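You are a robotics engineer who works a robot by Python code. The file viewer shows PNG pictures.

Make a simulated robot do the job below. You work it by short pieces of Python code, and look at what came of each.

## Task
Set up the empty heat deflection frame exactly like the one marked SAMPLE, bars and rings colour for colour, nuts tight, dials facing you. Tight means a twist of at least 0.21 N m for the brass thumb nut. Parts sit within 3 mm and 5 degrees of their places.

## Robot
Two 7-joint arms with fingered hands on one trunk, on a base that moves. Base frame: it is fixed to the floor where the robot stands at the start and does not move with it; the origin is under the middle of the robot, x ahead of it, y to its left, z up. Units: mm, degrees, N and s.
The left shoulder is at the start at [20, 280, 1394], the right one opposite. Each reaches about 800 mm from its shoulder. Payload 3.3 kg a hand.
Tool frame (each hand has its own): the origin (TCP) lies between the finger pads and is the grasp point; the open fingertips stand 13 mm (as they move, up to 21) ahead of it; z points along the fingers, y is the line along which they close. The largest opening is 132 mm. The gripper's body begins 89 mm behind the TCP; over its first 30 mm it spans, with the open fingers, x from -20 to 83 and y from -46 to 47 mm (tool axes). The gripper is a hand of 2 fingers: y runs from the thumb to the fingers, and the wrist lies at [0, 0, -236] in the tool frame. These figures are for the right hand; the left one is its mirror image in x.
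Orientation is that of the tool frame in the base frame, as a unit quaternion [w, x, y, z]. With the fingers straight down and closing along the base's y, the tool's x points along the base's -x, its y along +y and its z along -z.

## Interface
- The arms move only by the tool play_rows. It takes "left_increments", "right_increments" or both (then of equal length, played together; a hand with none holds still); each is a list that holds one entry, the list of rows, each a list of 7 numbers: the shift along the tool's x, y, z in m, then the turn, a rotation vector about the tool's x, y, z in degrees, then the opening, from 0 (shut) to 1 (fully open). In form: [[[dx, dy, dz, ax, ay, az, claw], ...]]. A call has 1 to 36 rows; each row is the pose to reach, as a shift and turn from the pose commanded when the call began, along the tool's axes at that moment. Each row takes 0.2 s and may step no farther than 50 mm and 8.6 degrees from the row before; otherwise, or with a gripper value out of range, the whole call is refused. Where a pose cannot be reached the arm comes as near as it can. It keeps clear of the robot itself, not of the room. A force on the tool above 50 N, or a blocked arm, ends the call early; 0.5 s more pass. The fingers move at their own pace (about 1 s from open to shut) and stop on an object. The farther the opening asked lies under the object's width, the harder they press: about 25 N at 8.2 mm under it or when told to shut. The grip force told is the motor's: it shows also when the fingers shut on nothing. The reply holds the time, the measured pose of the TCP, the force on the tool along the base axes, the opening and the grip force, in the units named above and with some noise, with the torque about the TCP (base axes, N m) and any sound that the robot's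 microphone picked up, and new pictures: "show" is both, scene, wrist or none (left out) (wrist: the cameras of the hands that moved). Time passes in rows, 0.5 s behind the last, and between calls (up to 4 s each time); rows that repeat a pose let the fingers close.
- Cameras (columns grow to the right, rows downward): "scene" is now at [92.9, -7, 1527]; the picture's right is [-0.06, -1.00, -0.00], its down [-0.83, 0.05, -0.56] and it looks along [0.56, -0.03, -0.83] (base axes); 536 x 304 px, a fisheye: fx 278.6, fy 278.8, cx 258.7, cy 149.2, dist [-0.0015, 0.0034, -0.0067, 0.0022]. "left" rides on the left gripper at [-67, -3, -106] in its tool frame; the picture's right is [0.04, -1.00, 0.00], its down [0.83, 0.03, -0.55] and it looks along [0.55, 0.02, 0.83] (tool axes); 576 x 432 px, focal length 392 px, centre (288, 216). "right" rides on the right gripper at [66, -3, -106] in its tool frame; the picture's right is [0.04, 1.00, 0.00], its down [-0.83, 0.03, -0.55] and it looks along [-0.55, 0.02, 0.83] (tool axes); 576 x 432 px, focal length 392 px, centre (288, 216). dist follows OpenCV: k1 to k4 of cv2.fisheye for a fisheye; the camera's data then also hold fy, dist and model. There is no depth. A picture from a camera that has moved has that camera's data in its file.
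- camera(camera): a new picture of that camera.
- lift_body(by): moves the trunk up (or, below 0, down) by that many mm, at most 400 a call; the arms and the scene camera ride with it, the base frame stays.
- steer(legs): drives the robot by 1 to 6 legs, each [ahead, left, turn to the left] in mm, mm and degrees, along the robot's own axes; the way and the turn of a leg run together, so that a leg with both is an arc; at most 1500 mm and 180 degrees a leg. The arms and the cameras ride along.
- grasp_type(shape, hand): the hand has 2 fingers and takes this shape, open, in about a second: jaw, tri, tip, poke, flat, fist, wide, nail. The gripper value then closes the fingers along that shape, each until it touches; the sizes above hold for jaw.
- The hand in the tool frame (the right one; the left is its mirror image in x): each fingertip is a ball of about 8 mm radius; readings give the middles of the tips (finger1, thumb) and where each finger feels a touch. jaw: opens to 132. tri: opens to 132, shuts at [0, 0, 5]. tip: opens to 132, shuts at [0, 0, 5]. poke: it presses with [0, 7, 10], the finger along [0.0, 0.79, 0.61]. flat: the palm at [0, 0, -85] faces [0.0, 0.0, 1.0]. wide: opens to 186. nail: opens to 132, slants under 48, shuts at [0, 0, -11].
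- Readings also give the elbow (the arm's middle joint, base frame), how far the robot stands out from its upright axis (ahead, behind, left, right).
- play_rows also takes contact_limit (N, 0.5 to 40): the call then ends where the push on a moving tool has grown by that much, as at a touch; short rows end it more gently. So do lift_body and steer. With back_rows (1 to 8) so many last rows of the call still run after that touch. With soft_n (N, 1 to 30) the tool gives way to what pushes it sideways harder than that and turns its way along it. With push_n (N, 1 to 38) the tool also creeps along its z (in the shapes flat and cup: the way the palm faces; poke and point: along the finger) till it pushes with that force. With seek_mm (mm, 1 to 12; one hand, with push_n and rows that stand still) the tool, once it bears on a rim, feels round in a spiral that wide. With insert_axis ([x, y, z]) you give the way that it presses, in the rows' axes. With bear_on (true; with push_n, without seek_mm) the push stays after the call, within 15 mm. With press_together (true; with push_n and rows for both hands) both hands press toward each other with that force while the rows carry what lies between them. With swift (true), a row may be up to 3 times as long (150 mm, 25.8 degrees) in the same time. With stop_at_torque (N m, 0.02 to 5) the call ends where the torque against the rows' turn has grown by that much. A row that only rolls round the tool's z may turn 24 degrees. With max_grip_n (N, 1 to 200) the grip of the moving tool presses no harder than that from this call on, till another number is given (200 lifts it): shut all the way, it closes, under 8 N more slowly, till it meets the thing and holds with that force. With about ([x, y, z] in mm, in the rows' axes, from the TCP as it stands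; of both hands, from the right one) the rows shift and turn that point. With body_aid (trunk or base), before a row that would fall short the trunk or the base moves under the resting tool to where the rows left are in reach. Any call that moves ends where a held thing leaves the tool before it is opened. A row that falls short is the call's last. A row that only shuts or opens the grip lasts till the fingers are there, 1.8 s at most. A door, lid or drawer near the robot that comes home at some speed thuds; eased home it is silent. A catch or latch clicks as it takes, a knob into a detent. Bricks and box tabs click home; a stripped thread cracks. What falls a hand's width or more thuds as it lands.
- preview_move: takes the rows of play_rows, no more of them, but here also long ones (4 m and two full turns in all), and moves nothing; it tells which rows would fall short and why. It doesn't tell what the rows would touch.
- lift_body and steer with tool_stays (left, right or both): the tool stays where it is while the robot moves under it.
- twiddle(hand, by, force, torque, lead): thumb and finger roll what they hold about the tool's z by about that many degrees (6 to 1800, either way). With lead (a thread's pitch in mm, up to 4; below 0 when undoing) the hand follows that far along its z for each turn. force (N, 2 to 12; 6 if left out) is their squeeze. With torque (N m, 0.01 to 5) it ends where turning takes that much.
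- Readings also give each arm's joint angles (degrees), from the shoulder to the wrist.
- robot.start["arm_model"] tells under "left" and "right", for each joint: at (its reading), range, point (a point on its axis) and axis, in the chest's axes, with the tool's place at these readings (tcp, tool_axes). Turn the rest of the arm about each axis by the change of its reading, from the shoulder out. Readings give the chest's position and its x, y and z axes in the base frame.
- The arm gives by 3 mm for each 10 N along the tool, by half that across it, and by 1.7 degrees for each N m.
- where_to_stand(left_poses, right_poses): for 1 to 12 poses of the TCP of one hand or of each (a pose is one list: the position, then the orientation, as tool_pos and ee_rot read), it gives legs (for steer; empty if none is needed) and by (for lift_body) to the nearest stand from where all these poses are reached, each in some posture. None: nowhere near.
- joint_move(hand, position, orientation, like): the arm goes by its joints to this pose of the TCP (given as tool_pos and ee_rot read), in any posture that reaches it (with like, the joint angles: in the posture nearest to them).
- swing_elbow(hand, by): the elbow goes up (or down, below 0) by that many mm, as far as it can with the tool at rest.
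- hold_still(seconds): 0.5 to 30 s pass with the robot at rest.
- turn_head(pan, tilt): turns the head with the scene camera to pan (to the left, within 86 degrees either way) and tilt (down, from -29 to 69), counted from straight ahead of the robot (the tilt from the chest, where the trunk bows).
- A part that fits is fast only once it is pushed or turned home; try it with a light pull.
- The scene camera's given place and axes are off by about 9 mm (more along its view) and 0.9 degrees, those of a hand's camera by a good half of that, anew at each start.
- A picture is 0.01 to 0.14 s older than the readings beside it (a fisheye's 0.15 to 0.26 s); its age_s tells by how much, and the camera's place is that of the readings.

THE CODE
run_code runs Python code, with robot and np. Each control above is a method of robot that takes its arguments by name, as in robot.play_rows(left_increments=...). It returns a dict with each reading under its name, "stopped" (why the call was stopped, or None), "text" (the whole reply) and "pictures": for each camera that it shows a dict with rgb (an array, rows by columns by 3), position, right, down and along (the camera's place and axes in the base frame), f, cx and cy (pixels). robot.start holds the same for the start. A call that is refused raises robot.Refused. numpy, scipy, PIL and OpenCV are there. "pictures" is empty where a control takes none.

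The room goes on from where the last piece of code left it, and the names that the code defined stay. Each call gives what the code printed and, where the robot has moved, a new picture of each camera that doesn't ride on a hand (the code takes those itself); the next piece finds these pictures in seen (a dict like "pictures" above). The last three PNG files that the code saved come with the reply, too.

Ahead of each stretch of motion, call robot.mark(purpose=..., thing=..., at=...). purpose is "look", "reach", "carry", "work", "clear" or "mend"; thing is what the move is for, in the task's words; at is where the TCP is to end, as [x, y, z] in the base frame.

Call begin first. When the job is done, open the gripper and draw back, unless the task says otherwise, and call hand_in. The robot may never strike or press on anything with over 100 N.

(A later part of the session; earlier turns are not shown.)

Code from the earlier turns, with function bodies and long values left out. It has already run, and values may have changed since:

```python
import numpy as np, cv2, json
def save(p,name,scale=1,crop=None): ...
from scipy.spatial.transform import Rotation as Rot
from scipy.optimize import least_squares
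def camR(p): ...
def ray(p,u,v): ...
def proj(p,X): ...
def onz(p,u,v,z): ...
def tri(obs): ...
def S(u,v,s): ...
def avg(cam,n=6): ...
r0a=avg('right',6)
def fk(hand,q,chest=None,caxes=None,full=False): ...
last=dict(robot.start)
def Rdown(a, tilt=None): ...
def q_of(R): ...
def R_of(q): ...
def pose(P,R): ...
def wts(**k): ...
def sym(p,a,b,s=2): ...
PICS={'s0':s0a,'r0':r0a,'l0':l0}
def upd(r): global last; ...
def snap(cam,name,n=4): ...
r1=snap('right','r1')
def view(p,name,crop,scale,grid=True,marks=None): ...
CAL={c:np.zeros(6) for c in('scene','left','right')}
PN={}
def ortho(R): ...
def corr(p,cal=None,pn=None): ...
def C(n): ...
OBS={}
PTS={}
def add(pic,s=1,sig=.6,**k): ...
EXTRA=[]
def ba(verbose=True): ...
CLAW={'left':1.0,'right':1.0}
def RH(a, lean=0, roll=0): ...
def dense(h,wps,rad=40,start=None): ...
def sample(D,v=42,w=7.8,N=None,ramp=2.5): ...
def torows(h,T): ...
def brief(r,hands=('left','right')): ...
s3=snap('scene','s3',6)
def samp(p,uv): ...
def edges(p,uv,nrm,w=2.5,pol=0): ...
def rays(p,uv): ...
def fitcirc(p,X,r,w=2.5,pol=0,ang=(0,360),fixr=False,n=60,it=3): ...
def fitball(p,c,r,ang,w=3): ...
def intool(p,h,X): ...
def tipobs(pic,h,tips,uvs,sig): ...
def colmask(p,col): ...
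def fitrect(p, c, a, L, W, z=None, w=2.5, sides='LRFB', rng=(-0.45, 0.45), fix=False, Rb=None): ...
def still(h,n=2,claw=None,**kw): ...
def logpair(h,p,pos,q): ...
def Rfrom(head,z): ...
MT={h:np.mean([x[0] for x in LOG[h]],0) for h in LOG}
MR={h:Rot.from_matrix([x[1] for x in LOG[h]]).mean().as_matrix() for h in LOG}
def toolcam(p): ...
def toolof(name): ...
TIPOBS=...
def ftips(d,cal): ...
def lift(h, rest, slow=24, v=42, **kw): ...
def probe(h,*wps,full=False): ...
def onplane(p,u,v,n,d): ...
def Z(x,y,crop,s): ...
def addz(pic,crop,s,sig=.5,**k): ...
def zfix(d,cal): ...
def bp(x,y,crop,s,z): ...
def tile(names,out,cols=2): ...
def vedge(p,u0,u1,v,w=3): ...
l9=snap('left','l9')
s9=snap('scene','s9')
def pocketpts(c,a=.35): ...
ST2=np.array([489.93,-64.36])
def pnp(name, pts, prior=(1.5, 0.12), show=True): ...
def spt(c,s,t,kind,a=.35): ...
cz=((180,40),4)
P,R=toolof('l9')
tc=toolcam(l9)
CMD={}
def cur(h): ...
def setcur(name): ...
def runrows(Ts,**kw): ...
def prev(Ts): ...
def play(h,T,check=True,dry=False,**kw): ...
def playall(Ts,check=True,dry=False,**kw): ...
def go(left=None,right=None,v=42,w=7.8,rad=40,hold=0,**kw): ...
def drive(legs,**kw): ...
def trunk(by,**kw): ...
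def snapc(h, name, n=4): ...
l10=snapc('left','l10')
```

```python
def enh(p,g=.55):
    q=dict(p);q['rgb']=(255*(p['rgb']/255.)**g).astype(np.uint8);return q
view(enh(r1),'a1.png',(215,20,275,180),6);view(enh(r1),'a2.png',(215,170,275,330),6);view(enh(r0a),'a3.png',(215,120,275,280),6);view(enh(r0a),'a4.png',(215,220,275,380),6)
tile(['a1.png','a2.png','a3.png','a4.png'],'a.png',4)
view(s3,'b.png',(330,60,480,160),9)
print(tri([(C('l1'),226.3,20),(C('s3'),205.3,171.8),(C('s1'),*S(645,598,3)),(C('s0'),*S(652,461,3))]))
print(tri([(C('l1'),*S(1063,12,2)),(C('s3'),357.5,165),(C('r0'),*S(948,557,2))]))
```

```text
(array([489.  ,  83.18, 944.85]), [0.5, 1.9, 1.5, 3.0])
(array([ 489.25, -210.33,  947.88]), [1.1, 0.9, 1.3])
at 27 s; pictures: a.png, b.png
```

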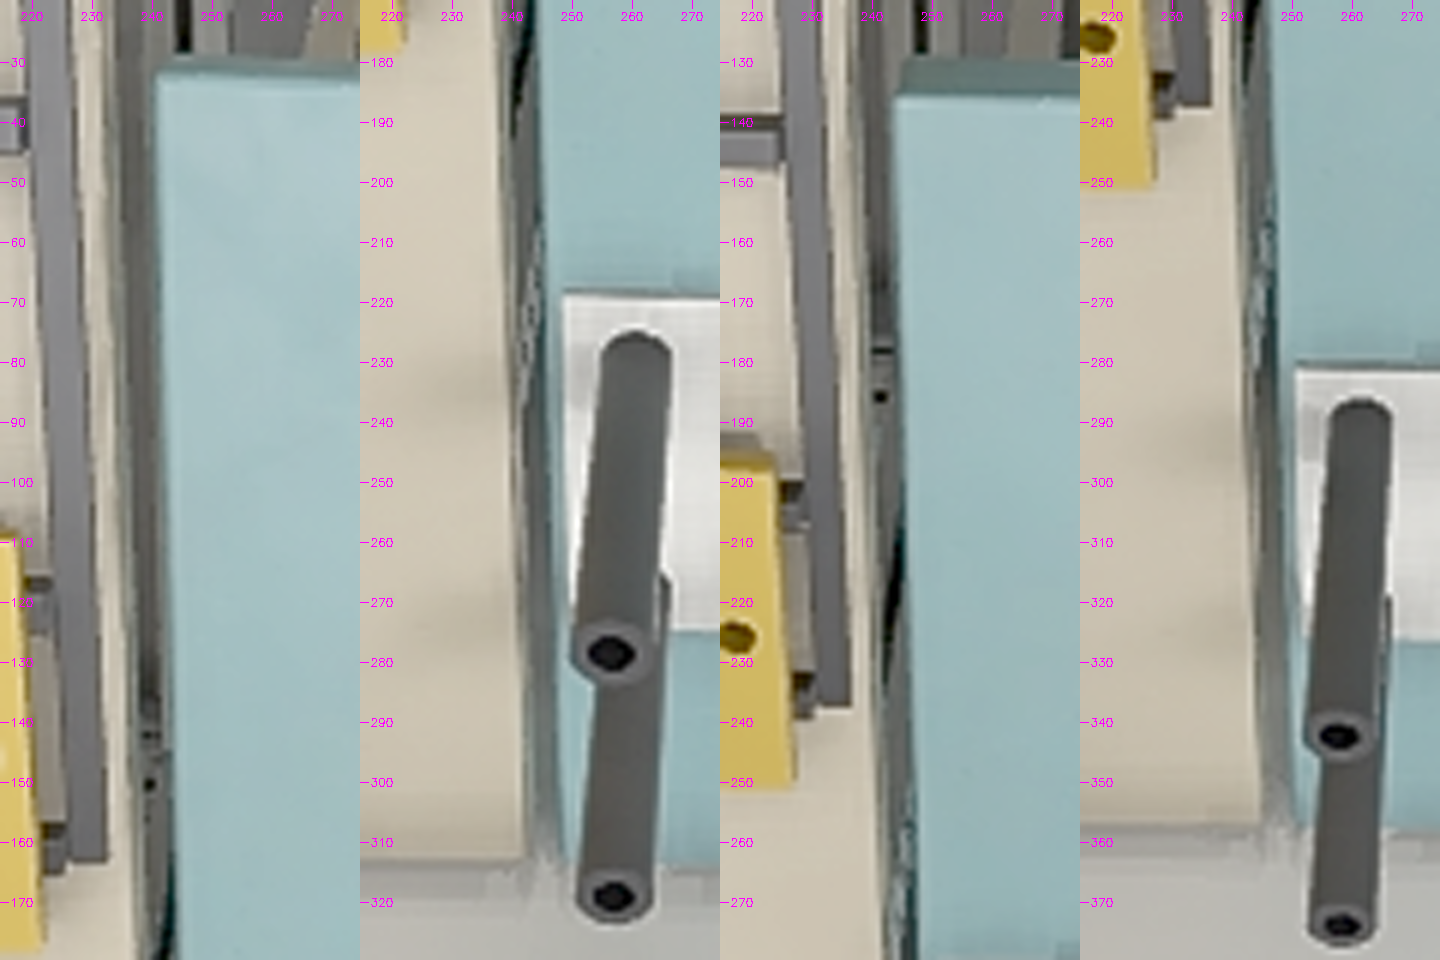

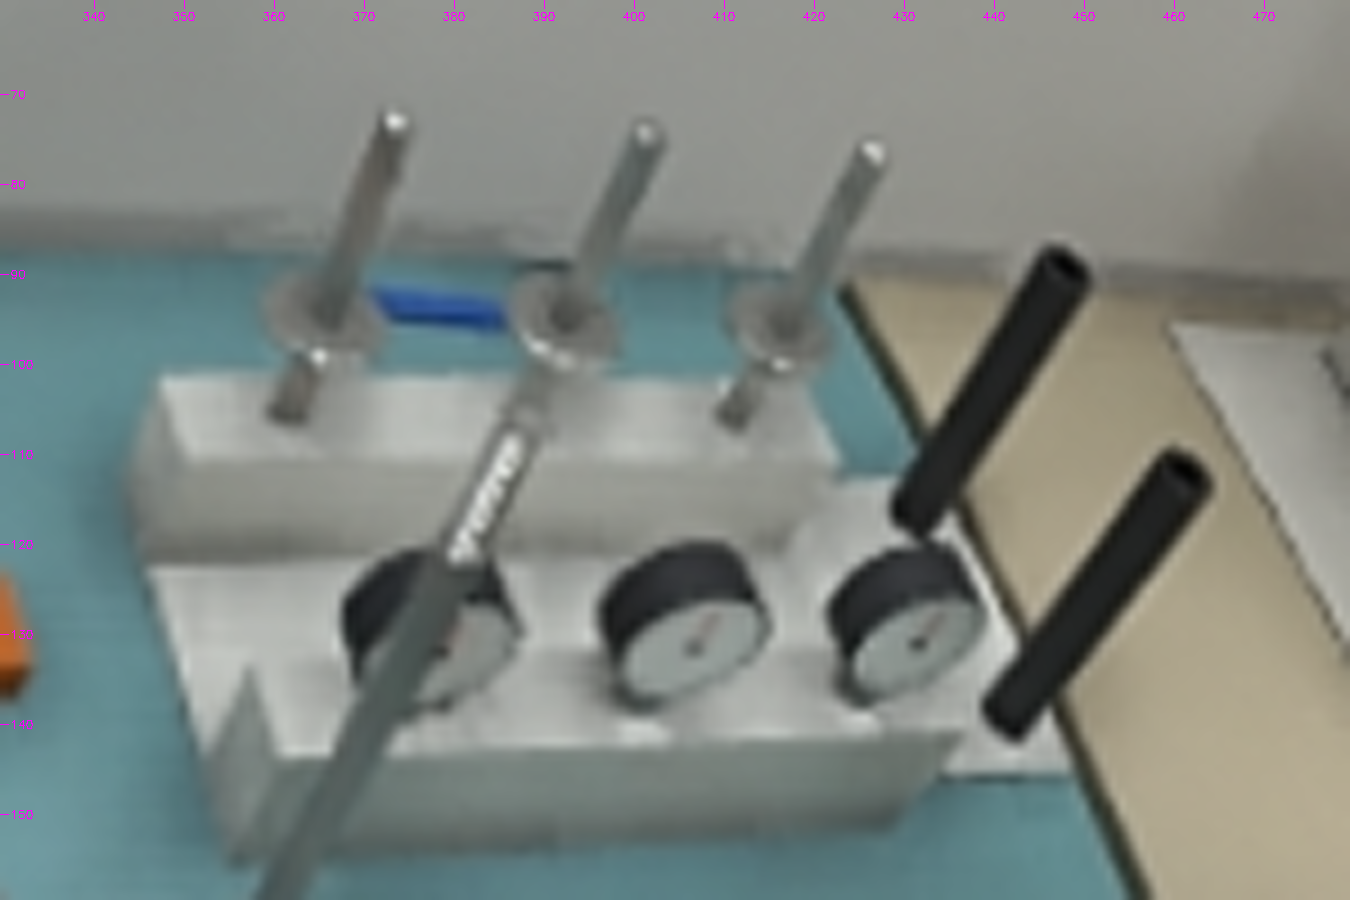

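```python
robot.mark(purpose='clear',thing='red bar',at=[400,230,1000])
P,R=cur('left')
D=dense('left',[([488,-63.3,960],R,.16),([405,-10,1000],RH(135),.2),([400,230,1000],RH(127),.3)],rad=50)
T=sample(D,N=sample(D))
T=(np.vstack([[P,P],T[0]]),np.concatenate([[R,R],T[1]]),np.r_[.14,.15,np.maximum(T[2],.15)])
r=play('left',T)
s10=snap('scene','s10');view(s10,'a.png',(140,110,400,270),5)
```

```text
left hand would fall short: row 15, 16, 17, 18 (row 15: joint 4 at its end (1 is at the shoulder); short by 18.0 mm and 1.0 degrees; the last pose is in reach with the trunk moved by 100.0 mm; with body_aid the robot looks for a place from which the rows are in reach)
left fingertips at the last pose, as now bent (base frame): [[408.0, 237.0, 1010.0], [392.0, 225.0, 1010.0]]
Traceback (most recent call last):
  File "code32", line 7, in <module>
    r=play('left',T)
  File "code30", line 20, in play
    def play(h,T,check=True,dry=False,**kw): return playall({h:T},check,dry,**kw)
                                                    ~~~~~~~^^^^^^^^^^^^^^^^^^^^^^
  File "code30", line 25, in playall
    if not ok: print(t); raise RuntimeError('not in reach; nothing moved')
                         ^^^^^^^^^^^^^^^^^^^^^^^^^^^^^^^^^^^^^^^^^^^^^^^^^
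RuntimeError: not in reach; nothing moved
at 27 s; pictures: scene
```

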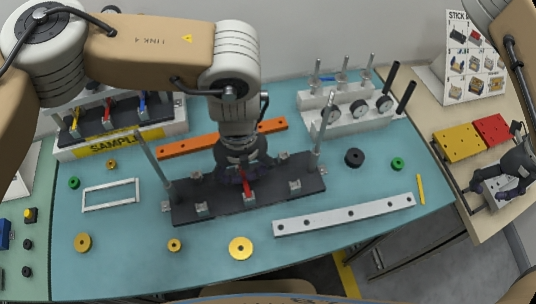

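```python
def release(h,wps,c,rad=50,n=2,**kw):
    P,R=cur(h);D=dense(h,wps,rad);T=sample(D,v=kw.get('v',42),N=sample(D,v=kw.get('v',42)));kw.pop('v',None)
    T=(np.vstack([[P]*n,T[0]]),np.concatenate([[R]*n,T[1]]),np.r_[[c]*n,np.maximum(T[2],c)])
    return play(h,T,**kw)
robot.mark(purpose='clear',thing='red bar',at=[450,270,990])
P,R=cur('left')
r=release('left',[([488,-63.3,960],R,.16),([400,-15,985],RH(135),.2),([400,140,980],RH(127),.25),([450,270,990],RH(127),.3)],.15)
s10=snap('scene','s10');view(s10,'a.png',(140,110,400,270),5)
```

```text
left hand would fall short: row 16, 17 (row 16: joint 3, 4 at its end (1 is at the shoulder); short by 40.0 mm and 0.0 degrees; another posture of the arm reaches the last pose; with body_aid the robot looks for a place from which the rows are in reach)
left fingertips at the last pose, as now bent (base frame): [[458.0, 277.0, 1000.0], [442.0, 265.0, 1000.0]]
Traceback (most recent call last):
  File "code33", line 8, in <module>
    r=release('left',[([488,-63.3,960],R,.16),([400,-15,985],RH(135),.2),([400,140,980],RH(127),.25),([450,270,990],RH(127),.3)],.15)
  File "code33", line 5, in release
    return play(h,T,**kw)
  File "code30", line 20, in play
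    def play(h,T,check=True,dry=False,**kw): return playall({h:T},check,dry,**kw)
                                                    ~~~~~~~^^^^^^^^^^^^^^^^^^^^^^
  File "code30", line 25, in playall
    if not ok: print(t); raise RuntimeError('not in reach; nothing moved')
                         ^^^^^^^^^^^^^^^^^^^^^^^^^^^^^^^^^^^^^^^^^^^^^^^^^
RuntimeError: not in reach; nothing moved
at 27 s; pictures: scene
```

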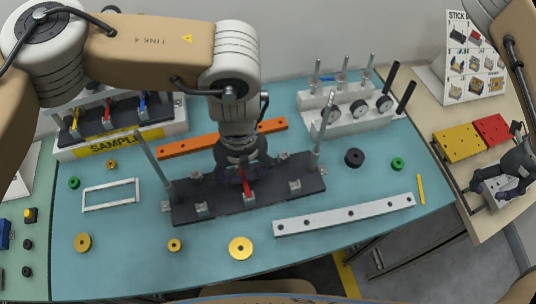

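```python
P,R=cur('left')
for z in(930,960):
  for end in([400,150],[420,200],[450,270],[480,270]):
    D=dense('left',[([488,-63.3,950],R,.16),([400,-15,z+10],RH(135),.2),([400,140,z],RH(127),.25),([*end,z],RH(127),.3)],50);T=sample(D,N=sample(D))
    print(z,end,prev({'left':T}).split('\n')[0][:170])
```

```text
930 [400, 150] every row is in reach
930 [420, 200] every row is in reach
930 [450, 270] every row is in reach
930 [480, 270] every row is in reach
960 [400, 150] every row is in reach
960 [420, 200] every row is in reach
960 [450, 270] every row is in reach
960 [480, 270] every row is in reach
at 27 s; pictures: scene
```

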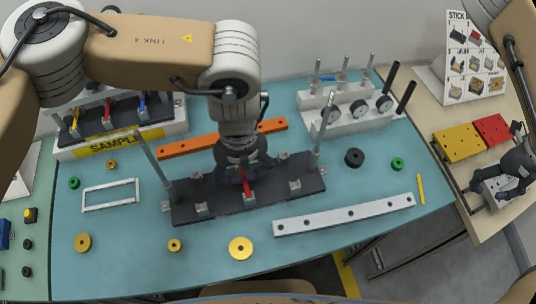

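```python
robot.mark(purpose='clear',thing='red bar',at=[490,290,990])
r=release('left',[([488,-63.3,950],R,.16),([400,-15,965],RH(135),.2),([400,140,955],RH(127),.25),([490,290,990],RH(135),.3)],.15)
s10=snap('scene','s10');view(s10,'a.png',(140,110,400,270),5)
l11=snapc('left','l11');save(l11,'b.png',2)
```

```text
t 32.8 stopped: None
  left [490.5, 292.6, 989.4] head 134.97 z [-0.005, -0.002, -1.0] F [-0.4, -0.3, 0.6] T [0.0, 0.0, 0.0] open 38.1 grip 0.0 q [122.7, 59.6, -123.7, 130.5, -75.8, 8.5, -145.9]
  | left joints allow a turn about the tool's z of: [20.0, -310.0]
l11 cam-derived minus commanded [ 1.69  2.19 -1.04] [-0.14  0.36 -0.01] reading minus commanded [ 0.5  2.6 -0.6]
at 33 s; pictures: scene, a.png, b.png
```

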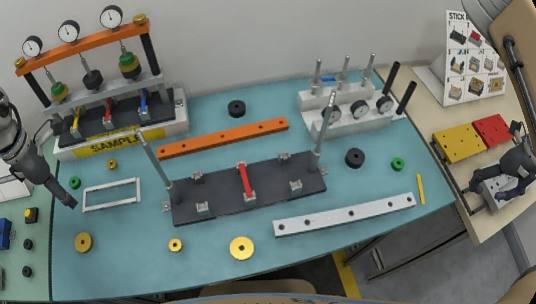

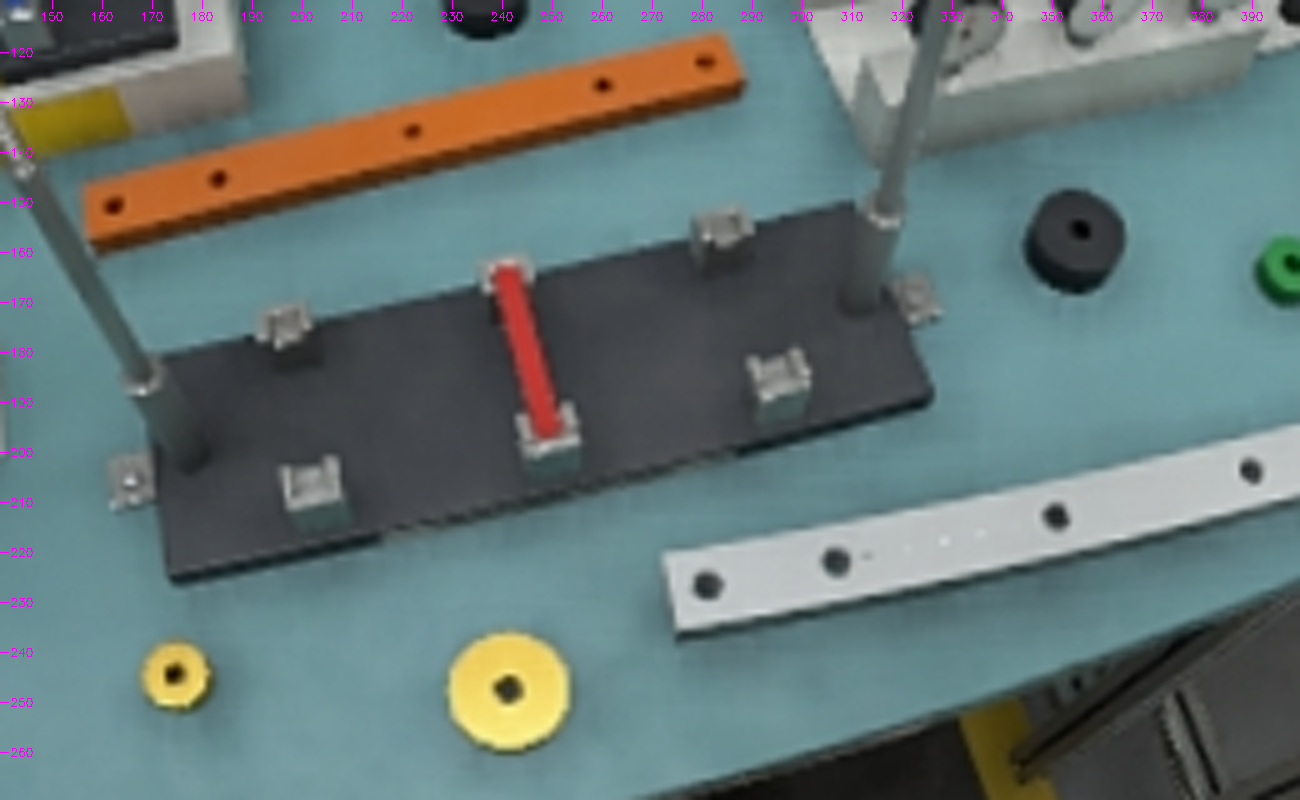

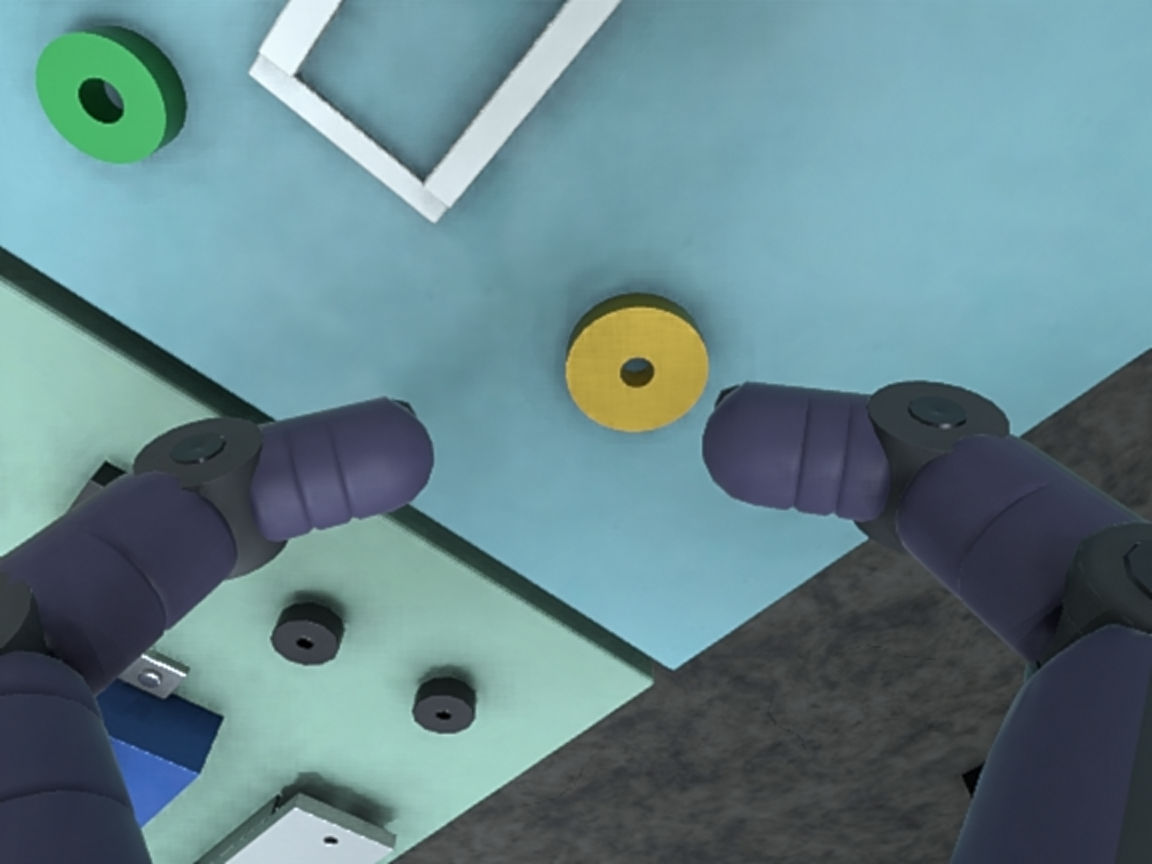

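```python
p=C('l11')
print(onz(p,*S(637,372,2),872.5),PTS['yelL'],onz(p,*S(674,671,2),860),PTS['cornL'],onz(p,*S(101,100,2),874))
print(fitcirc(p,PTS['yelL'],22,w=6)['X'],fitcirc(C('l3'),PTS['yelL'],22,w=6,ang=(-100,60))['X'],fitcirc(C('l2'),PTS['yelL'],22,w=4)['X'])
def virt(P,R,stand):
    # express a pose wanted from 'stand' (x,y,heading,chest z) as the same relative pose from the present stand
    x,y,hd=last['robot x, y, heading'];cz=last['chest position'][2]
    Rz=Rot.from_euler('z',hd-stand[2],degrees=True).as_matrix()
    return Rz@(np.array(P,float)-[stand[0],stand[1],stand[3]])+[x,y,cz],Rz@R
def reach(h,stand,*poses):
    o=[]
    for P,R in poses:
        r=robot.where_to_stand(**{h+'_poses':[pose(*virt(P,R,stand))]})
        o.append('ok' if (r.get('legs')==[] and not r.get('by')) else r['text'].replace('\n',' ').replace('.0','')[:60])
    return o
# right hand lean: camera (tool +x) rises when the fingers swing toward tool -x  => lean<0
for st in[(170,-30,15,1263),(180,-60,20,1263),(190,-40,18,1230),(150,0,12,1263)]:
    print(st,reach('right',st,([389,-465,860],RH(159,20)),([506,30.5,900],RH(180,20)),([506,30.5,980],RH(180,20)),([474,-159,900],RH(0,20)),([775,-380,860],RH(-90,20)),([750,-390,860],RH(180)),([370,-256,868],RH(90)),([490,-64,1130],RH(90)),([490,-64,955],RH(90))))
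print(RH(180,20)[:,2])
```

```text
[435.42 320.68 872.5 ] [434.97 320.62 872.53] [307.04 423.91 860.  ] [308.62 423.39 859.99] [596.82 356.43 874.  ]
[435.5  320.72 872.53] [434.84 320.99 872.53] [434.88 320.72 872.53]
(170, -30, 15, 1263) ['ok', 'legs: [[0, 75, 0]] by: 0', 'legs: [[0, 75, 0]] by: 0', 'ok', 'legs: [[75, 0, 0]] by: -100', 'legs: [[75, 0, 0]] by: -100', 'legs: [] by: 100', 'legs: [] by: -100', 'legs: [] by: 200']
(180, -60, 20, 1263) ['ok', 'legs: [] by: -100', 'legs: [] by: -100', 'legs: [] by: 100', 'legs: [[75, 0, 0]] by: -100', 'legs: [] by: -200', 'legs: [] by: 100', 'legs: [] by: -100', 'legs: [] by: -200']
(190, -40, 18, 1230) ['ok', 'ok', 'ok', 'legs: [] by: 100', 'legs: [[0, 0, 15]] by: 0', 'legs: [[0, -75, 0]] by: 0', 'legs: [] by: 100', 'ok', 'legs: [] by: 200']
(150, 0, 12, 1263) ['ok', 'legs: [[0, 0, 15]] by: 0', 'legs: [[0, 75, 0]] by: 0', 'ok', 'legs: [[75, -75, 0]] by: -200', 'legs: [[75, -75, 0]] by: -100', 'legs: [] by: 100', 'legs: [] by: -100', 'legs: [] by: 200']
[-0.34  0.   -0.94]
at 33 s; pictures: scene
```

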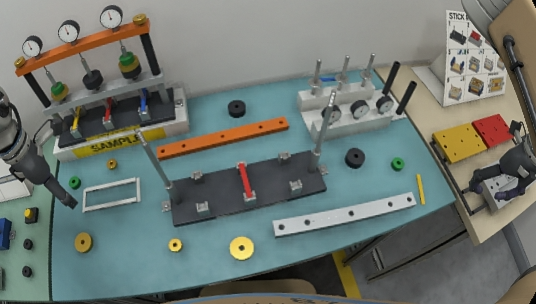

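```python
REL=[]  # (picA,picB,commanded displacement,sigma)
def fproj(p,cal,pn,X):
    R=p.setdefault('R0',ortho(camR(p)));pos=p['position']+R@cal[:3];R2=R@Rot.from_rotvec(np.radians(cal[3:6])).as_matrix()
    Rn=Rot.from_rotvec(np.radians(pn[3:])).as_matrix();piv=p['position']+(R[:,2]*125 if p['cam']!='scene' else 0)
    c=(X-(piv+Rn@(pos-piv)+pn[:3]))@(Rn@R2)
    if p['cam']=='scene':
        r=np.hypot(c[:,0],c[:,1]);t=np.arctan2(r,c[:,2]);k=p['dist'];td=t*(1+k[0]*t**2+k[1]*t**4+k[2]*t**6+k[3]*t**8)
        return np.c_[p['cx']+p['f']*td*c[:,0]/r,p['cy']+p['fy']*td*c[:,1]/r]
    return np.c_[p['cx']+p['f']*c[:,0]/c[:,2],p['cy']+p['f']*c[:,1]/c[:,2]]
SIGP=[.7,.08]
def ba(show=None,iters=6):
    cnt={}
    for n,_ in OBS: cnt[n]=cnt.get(n,0)+1
    names=sorted(n for n in cnt if cnt[n]>=2 or n in PTS); pics=sorted({p for n,p in OBS if n in names}); cams=['scene','left','right']
    for n in names:
        if n not in PTS: PTS[n]=tri([(C(p),*OBS[(a,p)][:2]) for a,p in OBS if a==n])[0]
    x=np.r_[np.concatenate([CAL[c] for c in cams]),np.concatenate([PN.get(p,np.zeros(6)) for p in pics]),np.concatenate([PTS[n] for n in names])]
    o0=18+6*len(pics);x00=x.copy();ni={n:i for i,n in enumerate(names)}
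    byp={p:[n for n in names if (n,p) in OBS] for p in pics};ob={p:np.array([OBS[(n,p)] for n in byp[p]]) for p in pics}
    raw={p:(lambda q:(q['position']-(ortho(camR(q))@MR[q['cam']].T)@MT[q['cam']]))(PICS[p]) for p in pics if PICS[p]['cam']!='scene'}
    def extra(x):
        cal={c:x[6*i:6*i+6] for i,c in enumerate(cams)};d={n:x[o0+3*i:o0+3*i+3] for i,n in enumerate(names)}
        o=[np.atleast_1d(f(d,cal)) for f in EXTRA]
        for a,b,dd,s in REL:
            if a in pics and b in pics:
                ia,ib=18+6*pics.index(a),18+6*pics.index(b);o.append((raw[b]+x[ib:ib+3]-raw[a]-x[ia:ia+3]-dd)/s)
        return np.concatenate(o)
    sp=np.r_[[5,5,8,.6,.6,.6],[3,3,4,.35,.35,.35],[3,3,4,.35,.35,.35],np.concatenate([[SIGP[0]]*3+[SIGP[1]]*3 if PICS[p]['cam']!='scene' else [1]*3+[.1]*3 for p in pics])]
    for it in range(iters):
        H=np.zeros((len(x),len(x)));g=np.zeros(len(x));cost=0;m=0
        for i,p in enumerate(pics):
            ci=6*cams.index(PICS[p]['cam']);pi=18+6*i;idx=np.array([ni[n] for n in byp[p]]);X=x[o0:].reshape(-1,3)[idx];a=np.r_[x[ci:ci+6],x[pi:pi+6]]
            f=lambda a,X:((fproj(PICS[p],a[:6],a[6:],X)-ob[p][:,:2])/ob[p][:,2:]).ravel()
            e=f(a,X);J=np.zeros((len(e),len(x)));cols=np.r_[ci:ci+6,pi:pi+6]
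            for k in range(12): b=a.copy();b[k]+=1e-3;J[:,cols[k]]=(f(b,X)-e)/1e-3
            for k in range(3):
                d=(f(a,X+np.eye(3)[k]*1e-3)-e)/1e-3;J[np.arange(len(e)),o0+3*np.repeat(idx,2)+k]=d
            w=1/np.sqrt(1+e*e/4);H+=J.T@(J*w[:,None]);g+=J.T@(w*e);cost+=(w*e*e).sum();m+=len(e)
        e=extra(x)
        if it in(0,3):
            JE=np.zeros((len(e),len(x)))
            for k in range(len(x)): b=x.copy();b[k]+=1e-3;JE[:,k]=(extra(b)-e)/1e-3
        H+=JE.T@JE;g+=JE.T@e;ce=e@e
        H[np.arange(o0),np.arange(o0)]+=1/sp**2;g[:o0]+=x[:o0]/sp**2;H[np.arange(o0,len(x)),np.arange(o0,len(x))]+=1e-4
        x=x-np.linalg.solve(H,g)
    sd=np.sqrt(np.diag(np.linalg.inv(H)))
    print('cost img %.0f/%d extra %.1f/%d prior %.1f'%(cost,m,ce,len(e),((x[:o0]/sp)**2).sum()))
    for i,c in enumerate(cams): CAL[c]=x[6*i:6*i+6].copy();print(c,CAL[c],'+-',sd[6*i:6*i+6])
    for i,p in enumerate(pics): PN[p]=x[18+6*i:24+6*i].copy()
    for i,n in enumerate(names):
        PTS[n]=x[o0+3*i:o0+3*i+3].copy()
        if show and any(n.startswith(s) for s in show): print(n,PTS[n],'+-',sd[o0+3*i:o0+3*i+3])
    for (n,p),o in OBS.items():
        if n in names:
            e=proj(C(p),PTS[n])-o[:2]
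            if np.linalg.norm(e)>3*o[2]: print('  bad',n,p,e)
addz('l8',(70,0),5,B2wl=(1169,267),B2wr=(1420,256),B1wl=(95,317),B1wr=(340,306))
addz('l9',(180,40),4,B2wl=(248,267),B2wr=(562,254),F2wl=(317,893),F2wr=(554,889))
addz('l10',(180,40),4,B2wl=(237,339),B2wr=(582,326),F2wl=(313,992),F2wr=(568,986))
add('l11',2,yelL=(637,372),cornL=(674,671),greenL=(101,100))
add('s9',3,sv1=(843,681),sv2=(920,667),sv3=(1052,639),sv4=(1169,612),sv5=(1227,597),yelM=(722,744),nutF=(521,735),yelL=(245,727),greenL=(220,545),nutB=(331,490),or1=(486,453),or2=(548,438),or5=(841,367),blackR=(1067,467),greenR=(1195,488),slF=(1240,246),slB=(1190,187),rod1=(955,180),rod2=(1040,171),rod3=(1118,162))
ba(['F','B','post','green','yel'])
for k in sorted(PN):
    if k[0]=='l': print(k,PN[k])
```

```text
cost img 78/482 extra 4.9/17 prior 29.7
scene [ 3.41 -3.12  0.45  0.12 -0.83 -0.63] +- [1.61 2.24 1.03 0.21 0.13 0.09]
left [ 1.34 -0.83  1.53 -0.57  0.07  0.07] +- [0.34 0.5  0.64 0.1  0.1  0.1 ]
right [-2.72  4.88 -2.55 -0.09  0.25  0.12] +- [0.49 0.81 0.9  0.13 0.1  0.12]
B2wl [518.87 -52.06 907.17] +- [0.68 0.43 1.97]
B2wr [518.91 -73.79 906.79] +- [0.81 0.53 2.46]
F1el [443.21  42.2  902.97] +- [0.49 0.47 0.96]
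F1er [443.47  20.4  903.1 ] +- [0.49 0.5  1.21]
F1fl [459.8   36.81 900.71] +- [0.48 0.47 0.98]
F1fr [459.83  26.54 899.77] +- [0.5  0.46 1.05]
F1wl [459.98  42.35 905.82] +- [0.48 0.46 0.94]
F1wr [460.13  20.19 906.15] +- [0.47 0.42 0.93]
F2wl [460.92 -52.52 906.2 ] +- [0.75 0.4  1.17]
F2wr [461.   -74.06 906.46] +- [0.77 0.45 1.19]
greenL [597.1  358.43 871.51] +- [1.63 2.32 4.04]
greenR [ 453.23 -428.66  872.51] +- [0.98 0.72 1.62]
postL [ 489.22   83.01 1115.11] +- [0.62 0.65 1.55]
yelA [ 337.73 -445.58  863.76] +- [0.47 0.46 0.6 ]
yelB [ 411.57 -473.41  865.03] +- [1.07 0.73 2.  ]
yelL [434.58 321.79 871.31] +- [0.61 0.84 1.22]
yelM [362.96 -25.27 871.88] +- [0.55 0.46 1.12]
l0 [ 0.01 -0.1   0.01 -0.01 -0.   -0.  ]
l1 [-0.55 -0.26  0.05 -0.    0.04  0.  ]
l10 [ 0.49 -0.37 -0.04 -0.    0.01  0.  ]
l11 [-0.02  0.2  -0.16 -0.01 -0.01 -0.02]
l2 [ 0.06 -0.04  0.06 -0.   -0.01 -0.  ]
l3 [ 0.07 -0.73 -0.05 -0.01  0.01  0.01]
l4 [ 0.2  -0.19 -0.1  -0.   -0.    0.03]
l5 [-0.07  0.19 -0.26 -0.   -0.   -0.01]
l6 [-0.23  0.52 -0.17  0.02  0.    0.01]
l7 [-0.27  0.04  0.09  0.02  0.02 -0.03]
l8 [ 0.61  1.37 -0.43  0.01 -0.02 -0.01]
l9 [-0.24 -0.94  0.36 -0.    0.    0.02]
at 33 s; pictures: none, as the robot has not moved
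```

```python
ST2=np.array([489.9,-63.1]);ST1=np.array([489.4,31.7]);ST3=np.array([490.4,-158.1])
def table(h,stands,poses):
    print(' '*22,*[k[:11].ljust(11) for k in poses])
    for st in stands:
        o=reach(h,st,*poses.values())
        o=[x.replace('legs: ','').replace(' ','').replace('[','').replace(']','').replace('by:','|')[:11].ljust(11) for x in o]
        print(str(st).replace(' ','').ljust(22),*o)
poses={'yelpick':([389,-465,860],RH(159,20)),'st1away':([506,31.7,900],RH(180,20)),'st1toward':([474,31.7,900],RH(0,20)),'st3toward':([474,-158,900],RH(0,20)),'st3away':([506,-158,900],RH(180,20)),
'blue-90':([775,-380,860],RH(-90,20)),'blue180':([750,-390,860],RH(180)),'svpick':([370,-256,868],RH(-95)),'svhigh':([490,-63,1135],RH(-90)),'svlow':([490,-63,955],RH(-90))}
table('right',[(130,0,15,1263),(130,0,20,1263),(160,0,15,1263),(160,0,20,1263),(190,-40,18,1263),(190,-40,25,1263),(200,-60,25,1230),(160,-30,30,1263),(160,-30,30,1200)],poses)
```

```text
yelpick     st1away     st1toward   st3toward   st3away     blue-90     blue180     svpick      svhigh      svlow      
(130,0,15,1263)        ok          0,0,15|0    ok          ok          ok          75,-75,0|-2 75,-75,0|-1 |100        ok          ok         
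(130,0,20,1263)        ok          |-100       ok          |100        ok          75,-75,0|-1 75,-75,0|-1 |100        ok          ok         
(160,0,15,1263)        ok          |-100       ok          |100        ok          75,-75,0|-1 75,0,0|-100 |100        ok          ok         
(160,0,20,1263)        ok          ok          ok          |100        ok          75,0,0|-100 75,0,0|-100 |100        ok          ok         
(190,-40,18,1263)      ok          |-100       |100        |100        ok          75,0,0|-100 0,0,15|0    |100        ok          ok         
(190,-40,25,1263)      ok          ok          |100        |100        ok          |-100       |-100       |100        ok          ok         
(200,-60,25,1230)      ok          ok          |100        -75,0,0|0   ok          |-100       ok          |100        ok          ok         
(160,-30,30,1263)      ok          ok          ok          -75,0,0|0   ok          |-200       |-100       |100        ok          ok         
(160,-30,30,1200)      ok          ok          ok          |200        ok          0,-75,0|0   |-100       |200        ok          ok
at 33 s; pictures: scene
```

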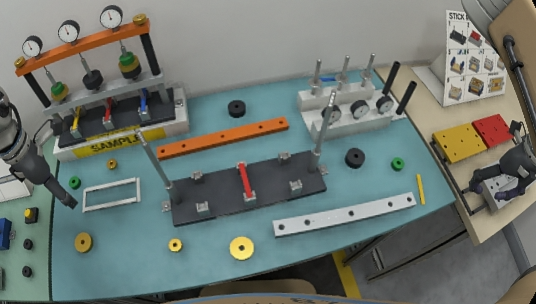

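```python
p=C('l8')
for z in(740,780,820,860):
    a=onz(p,*S(366,690,2),z);b=onz(p,*S(716,715,2),z);m=onz(p,*S(545,662,2),z)
    print(z,a,b,np.linalg.norm(a-b),'front mid dist',(m[:2]-[131.9,.6])@[np.cos(np.radians(-12.1)),np.sin(np.radians(-12.1))])
p=C('l1')
for z in(870,906,940):
    a=onz(p,*S(500,445,2),z);b=onz(p,*S(753,440,2),z);m=onz(p,*S(625,425,2),z);n1=onz(p,*S(545,565,2),z);n2=onz(p,*S(716,565,2),z);print(z,np.linalg.norm(a-b),m,np.linalg.norm(n1-n2))
print('table thickness',onplane(C('r0'),*S(600,260,2),[1,0,0],315),onplane(C('r0'),*S(600,274,2),[1,0,0],315))
poses={'yelpick':([389,-465,860],RH(159,20)),'yelup':([389,-465,980],RH(159,20)),'pass':([400,-211,980],RH(170,20)),'pass0':([400,-211,980],RH(170,0)),'st1away':([506,31.7,900],RH(180,20)),'st1up':([506,10,980],RH(180,20)),'st3away':([506,-158,900],RH(180,20)),
'blue-90':([775,-380,860],RH(-90,20)),'blue180':([750,-390,860],RH(180)),'blueup':([770,-390,1040],RH(-90))}
table('right',[(160,0,20,1263),(165,-20,24,1263),(180,-60,28,1263),(180,-60,28,1160),(180,-80,30,1160),(180,-80,30,1200)],poses)
```

```text
740 [113.07 115.37 740.  ] [  77.2  -126.55  740.  ] 244.56336455349435 front mid dist 7.680657629121668
780 [164.02  96.66 780.  ] [ 132.28 -117.41  780.  ] 216.4167095776791 front mid dist 55.64738542497278
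820 [214.97  77.96 820.  ] [ 187.36 -108.28  820.  ] 188.27005460186382 front mid dist 103.61411322082384
860 [265.92  59.25 860.  ] [242.43 -99.14 860.  ] 160.12339962604858 front mid dist 151.58084101667487
870 197.7877034579552 [206.66  -3.43 870.  ] 149.89491763388946
906 183.61397107120962 [230.85  -1.7  906.  ] 139.15324658188874
940 170.22766826150547 [253.71  -0.05 940.  ] 129.00833503277698
table thickness [ 315.   -474.14  827.35] [ 315.   -474.93  854.22]
                       yelpick     yelup       pass        pass0       st1away     st1up       st3away     blue-90     blue180     blueup     
(160,0,20,1263)        ok          ok          |100        |200        ok          ok          ok          75,0,0|-100 75,0,0|-100 0,-150,0|0 
(165,-20,24,1263)      ok          ok          |100        |200        ok          ok          ok          75,0,0|-100 75,0,0|-100 0,-75,0|0  
(180,-60,28,1263)      ok          ok          |100        |200        ok          ok          ok          |-100       |-100       ok         
(180,-60,28,1160)      ok          ok          -75,0,0|0   |-200       ok          ok          ok          ok          ok          |100       
(180,-80,30,1160)      ok          |-100       -75,0,0|0   -75,-75,0|0 ok          ok          ok          ok          ok          ok         
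(180,-80,30,1200)      ok          |100        -75,0,0|0   -150,0,0|0  ok          ok          ok          ok          ok          ok
at 33 s; pictures: scene
```

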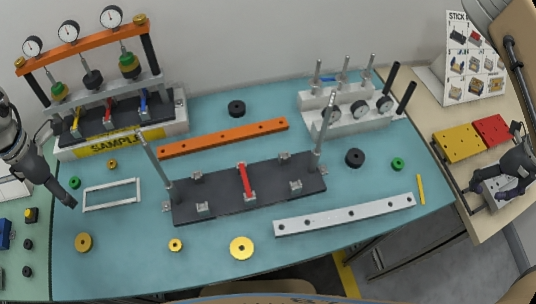

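```python
VAR={'left':.5,'right':.5}
def look(h,name,n=4,q=.12):
    # picture + pose estimate from the command and both readings
    p=snap(h,name,n);PN.pop(name,None);Pc,Rc=toolof(name);Pr,Rr=np.array(last[h+'_tool_pos']),R_of(last[h+'_ee_rot'])
    Pm=(Pc+Pr)/2;Rm=Rot.from_matrix([Rc,Rr]).mean(weights=[.65,.35])
    if h in CMD:
        VAR[h]+=q;K=VAR[h]/(VAR[h]+.3);d=Pm-CMD[h][0]
        if np.linalg.norm(d)>3: K=.9
        P=CMD[h][0]+K*d;VAR[h]*=1-K;print(name,'measured-commanded',d,np.degrees((Rm*Rot.from_matrix(CMD[h][1]).inv()).as_rotvec()))
    else: P=Pm;VAR[h]=.3
    R=Rm.as_matrix();dr=np.degrees(Rot.from_matrix(R@Rc.T).as_rotvec());PN[name]=np.r_[0,0,0,dr];PN[name][:3]=P-toolof(name)[0]
    CMD[h]=(P,R);p['est']=(P.copy(),R.copy());return p
def tipat(T,R,d=11.5): return np.array(T,float)+d*R[:,2]
def uvec(a): return np.array([np.cos(np.radians(a)),np.sin(np.radians(a)),0])
Ry=RH(159,20);Ty=np.array([374.7,-459.5,869])+17*uvec(-21)
robot.mark(purpose='reach',thing='yellow bar',at=list(tipat(Ty,Ry)))
CMD.pop('right',None)
r=go(right=[([335,-490,975],RH(245,8),.22),(tipat(Ty+[0,0,45],Ry),Ry,.16),(tipat(Ty+[0,0,12],Ry),Ry,21/132)],rad=[60,20])
r12=look('right','r12');print(last['right_fingertips'],last['right_elbow'])
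print(fitrect(C('r12'),[374.7,-459.5,864],-21,80,10,w=6))
save(r12,'a.png',2)
```

```text
t 38.9 stopped: None
  right [386.3, -464.6, 870.6] head 159.01 z [-0.321, 0.119, -0.94] F [-0.5, 0.6, -0.7] T [-0.02, -0.03, -0.01] open 21.0 grip 0.0 q [95.2, -2.1, 129.3, 74.5, 61.9, 32.3, 117.2]
  | right joints allow a turn about the tool's z of: [60.0, -300.0]
r12 measured-commanded [ 0.9  -0.45  0.18] [-0.25  0.08  0.09]
[[0.6, 19.1, -10.3], [-0.3, -18.9, -10.9]] [379.4, -347.1, 1269.9]
(array([ 373.63, -458.96,  -20.96,   79.07,    9.68]), 0.04, {'L': 40, 'R': 40, 'F': 10, 'B': 10})
at 39 s; pictures: scene, a.png
```

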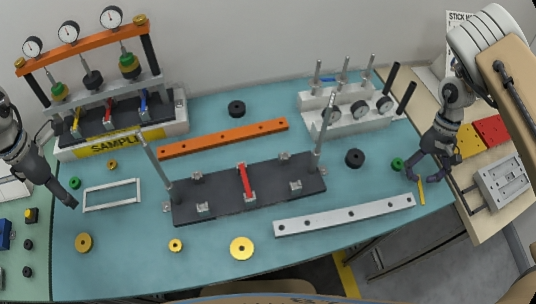

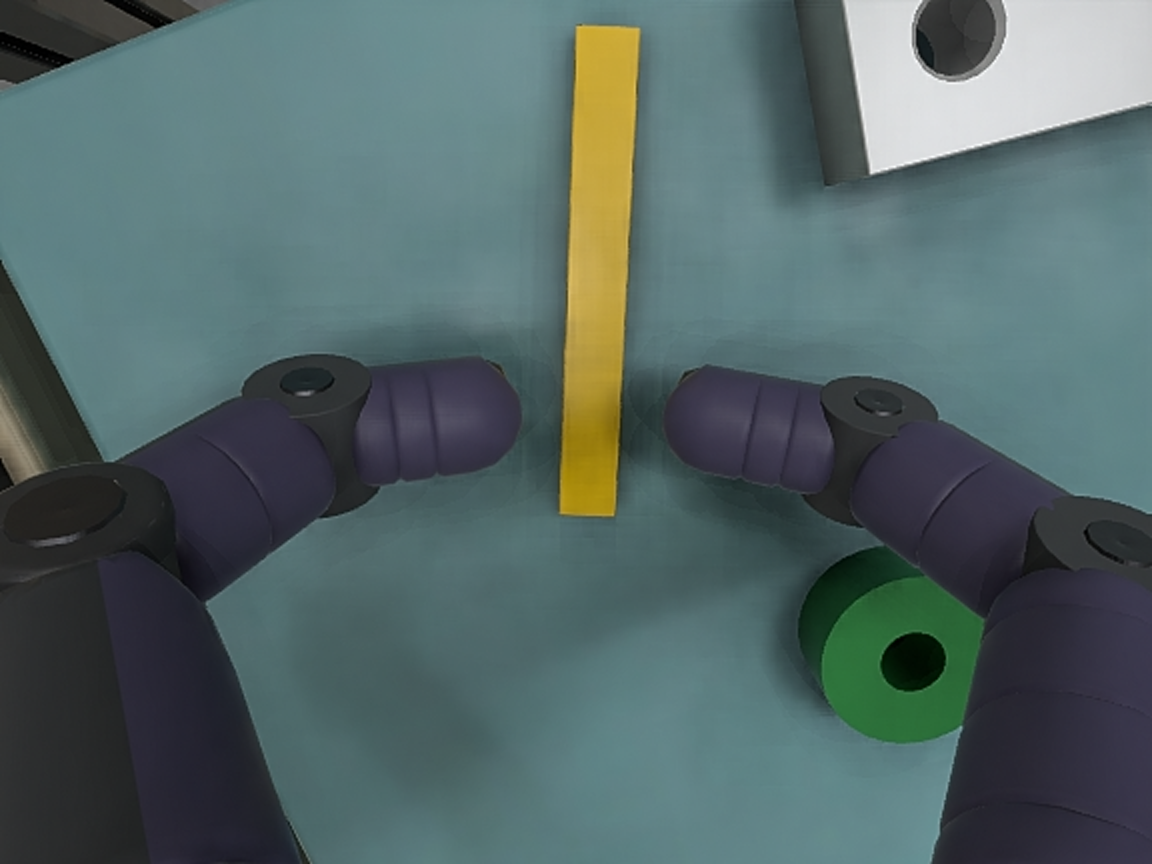

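```python
add('r12',2,yelA=(608,26.5),yelB=(587,515),sv5=(959,35),greenR=(913,661))
TIPOBS+=[('r12',[0.3,18.6,-10.8],(359,209)),('r12',[-0.2,-18.9,-11.2],(233.5,207))]
def zfix(d,cal): return np.array([(d[k][2]-z)/s for k,z,s in[('redA',864,.5),('redB',864,.5),('yelA',864,.5),('yelB',864,.5),('cornL',860,.5),('cornR',860,.5)]]+[(np.linalg.norm(d['yelA']-d['yelB'])-79.8)/.3,(np.linalg.norm(d['redA']-d['redB'])-79.8)/.3,(np.linalg.norm(d['sv1']-d['sv5'])-294)/1.5,(np.linalg.norm(d['sv2']-d['sv4'])-190)/.5])
EXTRA[:]=[ftips,zfix]
ba(['yel','sv','green'])
print(PN['r12'],toolof('r12')[0])
for z in (863,864): print(fitrect(C('r12'),[374.7,-459.5,z],-21,80,10,w=6))
```

```text
cost img 83/490 extra 6.8/26 prior 31.4
scene [ 3.21 -2.29  0.27  0.21 -0.84 -0.65] +- [1.53 2.12 0.96 0.19 0.12 0.09]
left [ 1.33 -0.79  1.5  -0.58  0.06  0.07] +- [0.33 0.49 0.58 0.1  0.1  0.1 ]
right [-2.89  4.97 -3.34 -0.11  0.28  0.1 ] +- [0.35 0.52 0.64 0.1  0.09 0.11]
greenL [597.16 358.6  871.56] +- [1.61 2.29 4.01]
greenR [ 452.9  -427.88  873.45] +- [0.8  0.48 1.14]
sv1 [ 382.43 -109.38  879.93] +- [0.66 0.67 1.75]
sv2 [ 377.98 -161.23  880.08] +- [0.62 0.51 1.09]
sv3 [ 369.83 -255.78  879.52] +- [0.53 0.51 0.83]
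sv4 [ 361.71 -350.44  879.78] +- [0.45 0.46 0.82]
sv5 [ 357.38 -402.17  879.5 ] +- [0.37 0.42 0.72]
svFL [367.47 -93.54 879.21] +- [0.85 0.52 1.5 ]
yelA [ 337.84 -445.45  863.84] +- [0.36 0.36 0.45]
yelB [ 412.25 -473.82  863.94] +- [0.43 0.43 0.46]
yelL [434.59 321.97 871.29] +- [0.61 0.82 1.19]
yelM [362.99 -25.15 872.04] +- [0.54 0.45 1.09]
[-0.45 -0.43  0.37  0.   -0.01  0.02] [ 388.84 -465.11  870.51]
(array([ 375.02, -459.67,  -20.91,   80.27,    9.83]), 0.05, {'L': 40, 'R': 40, 'F': 10, 'B': 10})
(array([ 374.95, -459.69,  -20.91,   79.67,    9.75]), 0.05, {'L': 40, 'R': 40, 'F': 10, 'B': 10})
at 39 s; pictures: none, as the robot has not moved
```

```python
def look(h,name,n=4,q=.12):
    p=snap(h,name,n);PN.pop(name,None);Pc,Rc=toolof(name);Pr,Rr=np.array(last[h+'_tool_pos']),R_of(last[h+'_ee_rot'])
    Pm=.75*Pc+.25*Pr;Rm=Rot.from_matrix([Rc,Rr]).mean(weights=[.7,.3])
    if h in CMD:
        VAR[h]+=q;K=VAR[h]/(VAR[h]+.35);d=Pm-CMD[h][0]
        if np.linalg.norm(d)>3: K=.9
        P=CMD[h][0]+K*d;VAR[h]*=1-K;print(name,'cam-cmd',Pc-CMD[h][0],'read-cmd',Pr-CMD[h][0],'rot',np.degrees((Rm*Rot.from_matrix(CMD[h][1]).inv()).as_rotvec()))
    else: P=Pm;VAR[h]=.35;print(name,'cam-read',Pc-Pr)
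    R=Rm.as_matrix();dr=np.degrees(Rot.from_matrix(R@Rc.T).as_rotvec());PN[name]=np.r_[0,0,0,dr];PN[name][:3]=P-toolof(name)[0]
    CMD[h]=(P,R);p['est']=(P.copy(),R.copy());return p
setcur('r12')
Ty=np.array([375.0,-459.7,870.3])+17.2*uvec(-20.9);Ry=RH(159.1,20)
r=go(right=[(tipat(Ty,Ry),Ry)],v=8)
def nailgrab(h,n=4,force=5):
    c=CLAW[h];ax=cur(h)[1].T@[0,0,-1.]
    r=upd(robot.play_rows(**{h+'_increments':[[[0,0,0,0,0,0,c]]*n+[[0,0,0,0,0,0,0]]*2]},push_n=3,max_grip_n=force,insert_axis=[float(x) for x in ax]));CLAW[h]=0;CMD.pop(h,None);brief(r,(h,));return r
r=nailgrab('right');print(r['right_fingertips'])
r13=look('right','r13');print(CMD['right'][0]);save(r13,'a.png',2)
print(fitrect(C('r13'),[375,-459.7,864],-21,80,10,w=6))
```

```text
t 40.2 stopped: None
  right [384.4, -465.2, 859.8] head 159.09 z [-0.321, 0.127, -0.939] F [0.2, -0.3, 1.6] T [0.01, -0.02, 0.01] open 21.1 grip 0.1 q [93.6, -1.2, 130.1, 73.2, 61.4, 31.7, 117.1]
  | right_touch: [[-5.3, 12.7, -2.8], [-4.8, -13.5, -3.4]]
  | right joints allow a turn about the tool's z of: [60.0, -300.0]
t 41.9 stopped: None
  right [384.9, -465.3, 859.4] head 159.09 z [-0.321, 0.127, -0.939] F [-0.2, -0.2, 6.3] T [-0.02, -0.04, -0.04] open 5.4 grip 3.2 q [93.5, -1.1, 130.2, 72.9, 61.3, 31.7, 117.2]
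  | left_mean force: [0.19, -0.18, 0.11]
  | right_mean force: [-0.33, -0.49, 2.39]
  | right_touch: [[-3.2, 4.7, -4.9], [-3.6, -5.9, -5.2]]
  | right joints allow a turn about the tool's z of: [60.0, -300.0]
[[0.2, 9.5, -10.2], [-0.2, -11.5, -11.2]]
r13 cam-read [ 1.68 -0.54 -1.01]
[ 386.16 -465.71  858.64]
(array([ 373.77, -461.52,  -22.31,   79.63,    9.74]), 0.05, {'L': 35, 'R': 34, 'F': 10, 'B': 10})
at 42 s; pictures: scene, a.png
```

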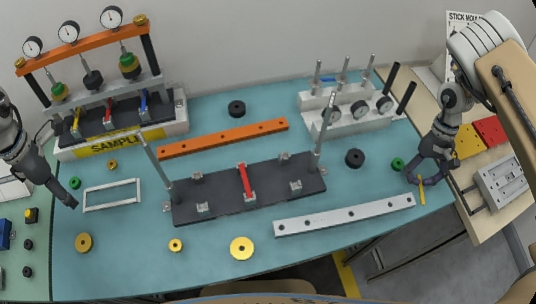

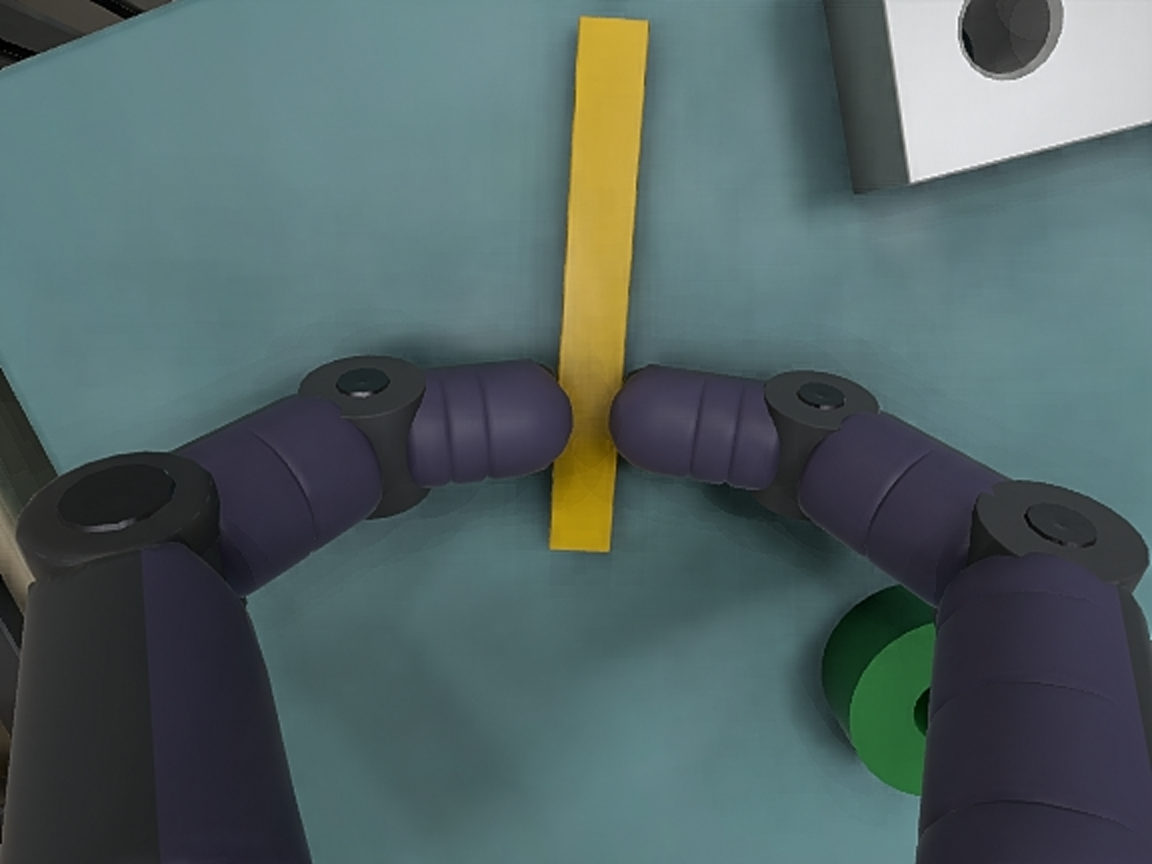

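```python
robot.mark(purpose='carry',thing='yellow bar',at=[506,31.7,900])
P,R=cur('right')
r=lift('right',[(P+[0,0,110],R),([395,-260,1150],RH(140,20))],rad=70)
r14=look('right','r14');print(last['right_elbow']);save(r14,'a.png',2)
```

```text
right hand would fall short: row 10, 12, 13, 14 (row 10: the arm would meet the robot's body; short by 37.0 mm and 3.0 degrees; another posture of the arm reaches the last pose; with body_aid the robot looks for a place from which the rows are in reach)
right fingertips at the last pose, as now bent (base frame): [[403.0, -254.0, 1158.0], [389.0, -271.0, 1159.0]]
Traceback (most recent call last):
  File "code43", line 4, in <module>
    r=lift('right',[(P+[0,0,110],R),([395,-260,1150],RH(140,20))],rad=70)
  File "code20", line 22, in lift
    return play(h,T,**kw)
  File "code30", line 20, in play
    def play(h,T,check=True,dry=False,**kw): return playall({h:T},check,dry,**kw)
                                                    ~~~~~~~^^^^^^^^^^^^^^^^^^^^^^
  File "code30", line 25, in playall
    if not ok: print(t); raise RuntimeError('not in reach; nothing moved')
                         ^^^^^^^^^^^^^^^^^^^^^^^^^^^^^^^^^^^^^^^^^^^^^^^^^
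RuntimeError: not in reach; nothing moved
at 42 s; pictures: scene
```

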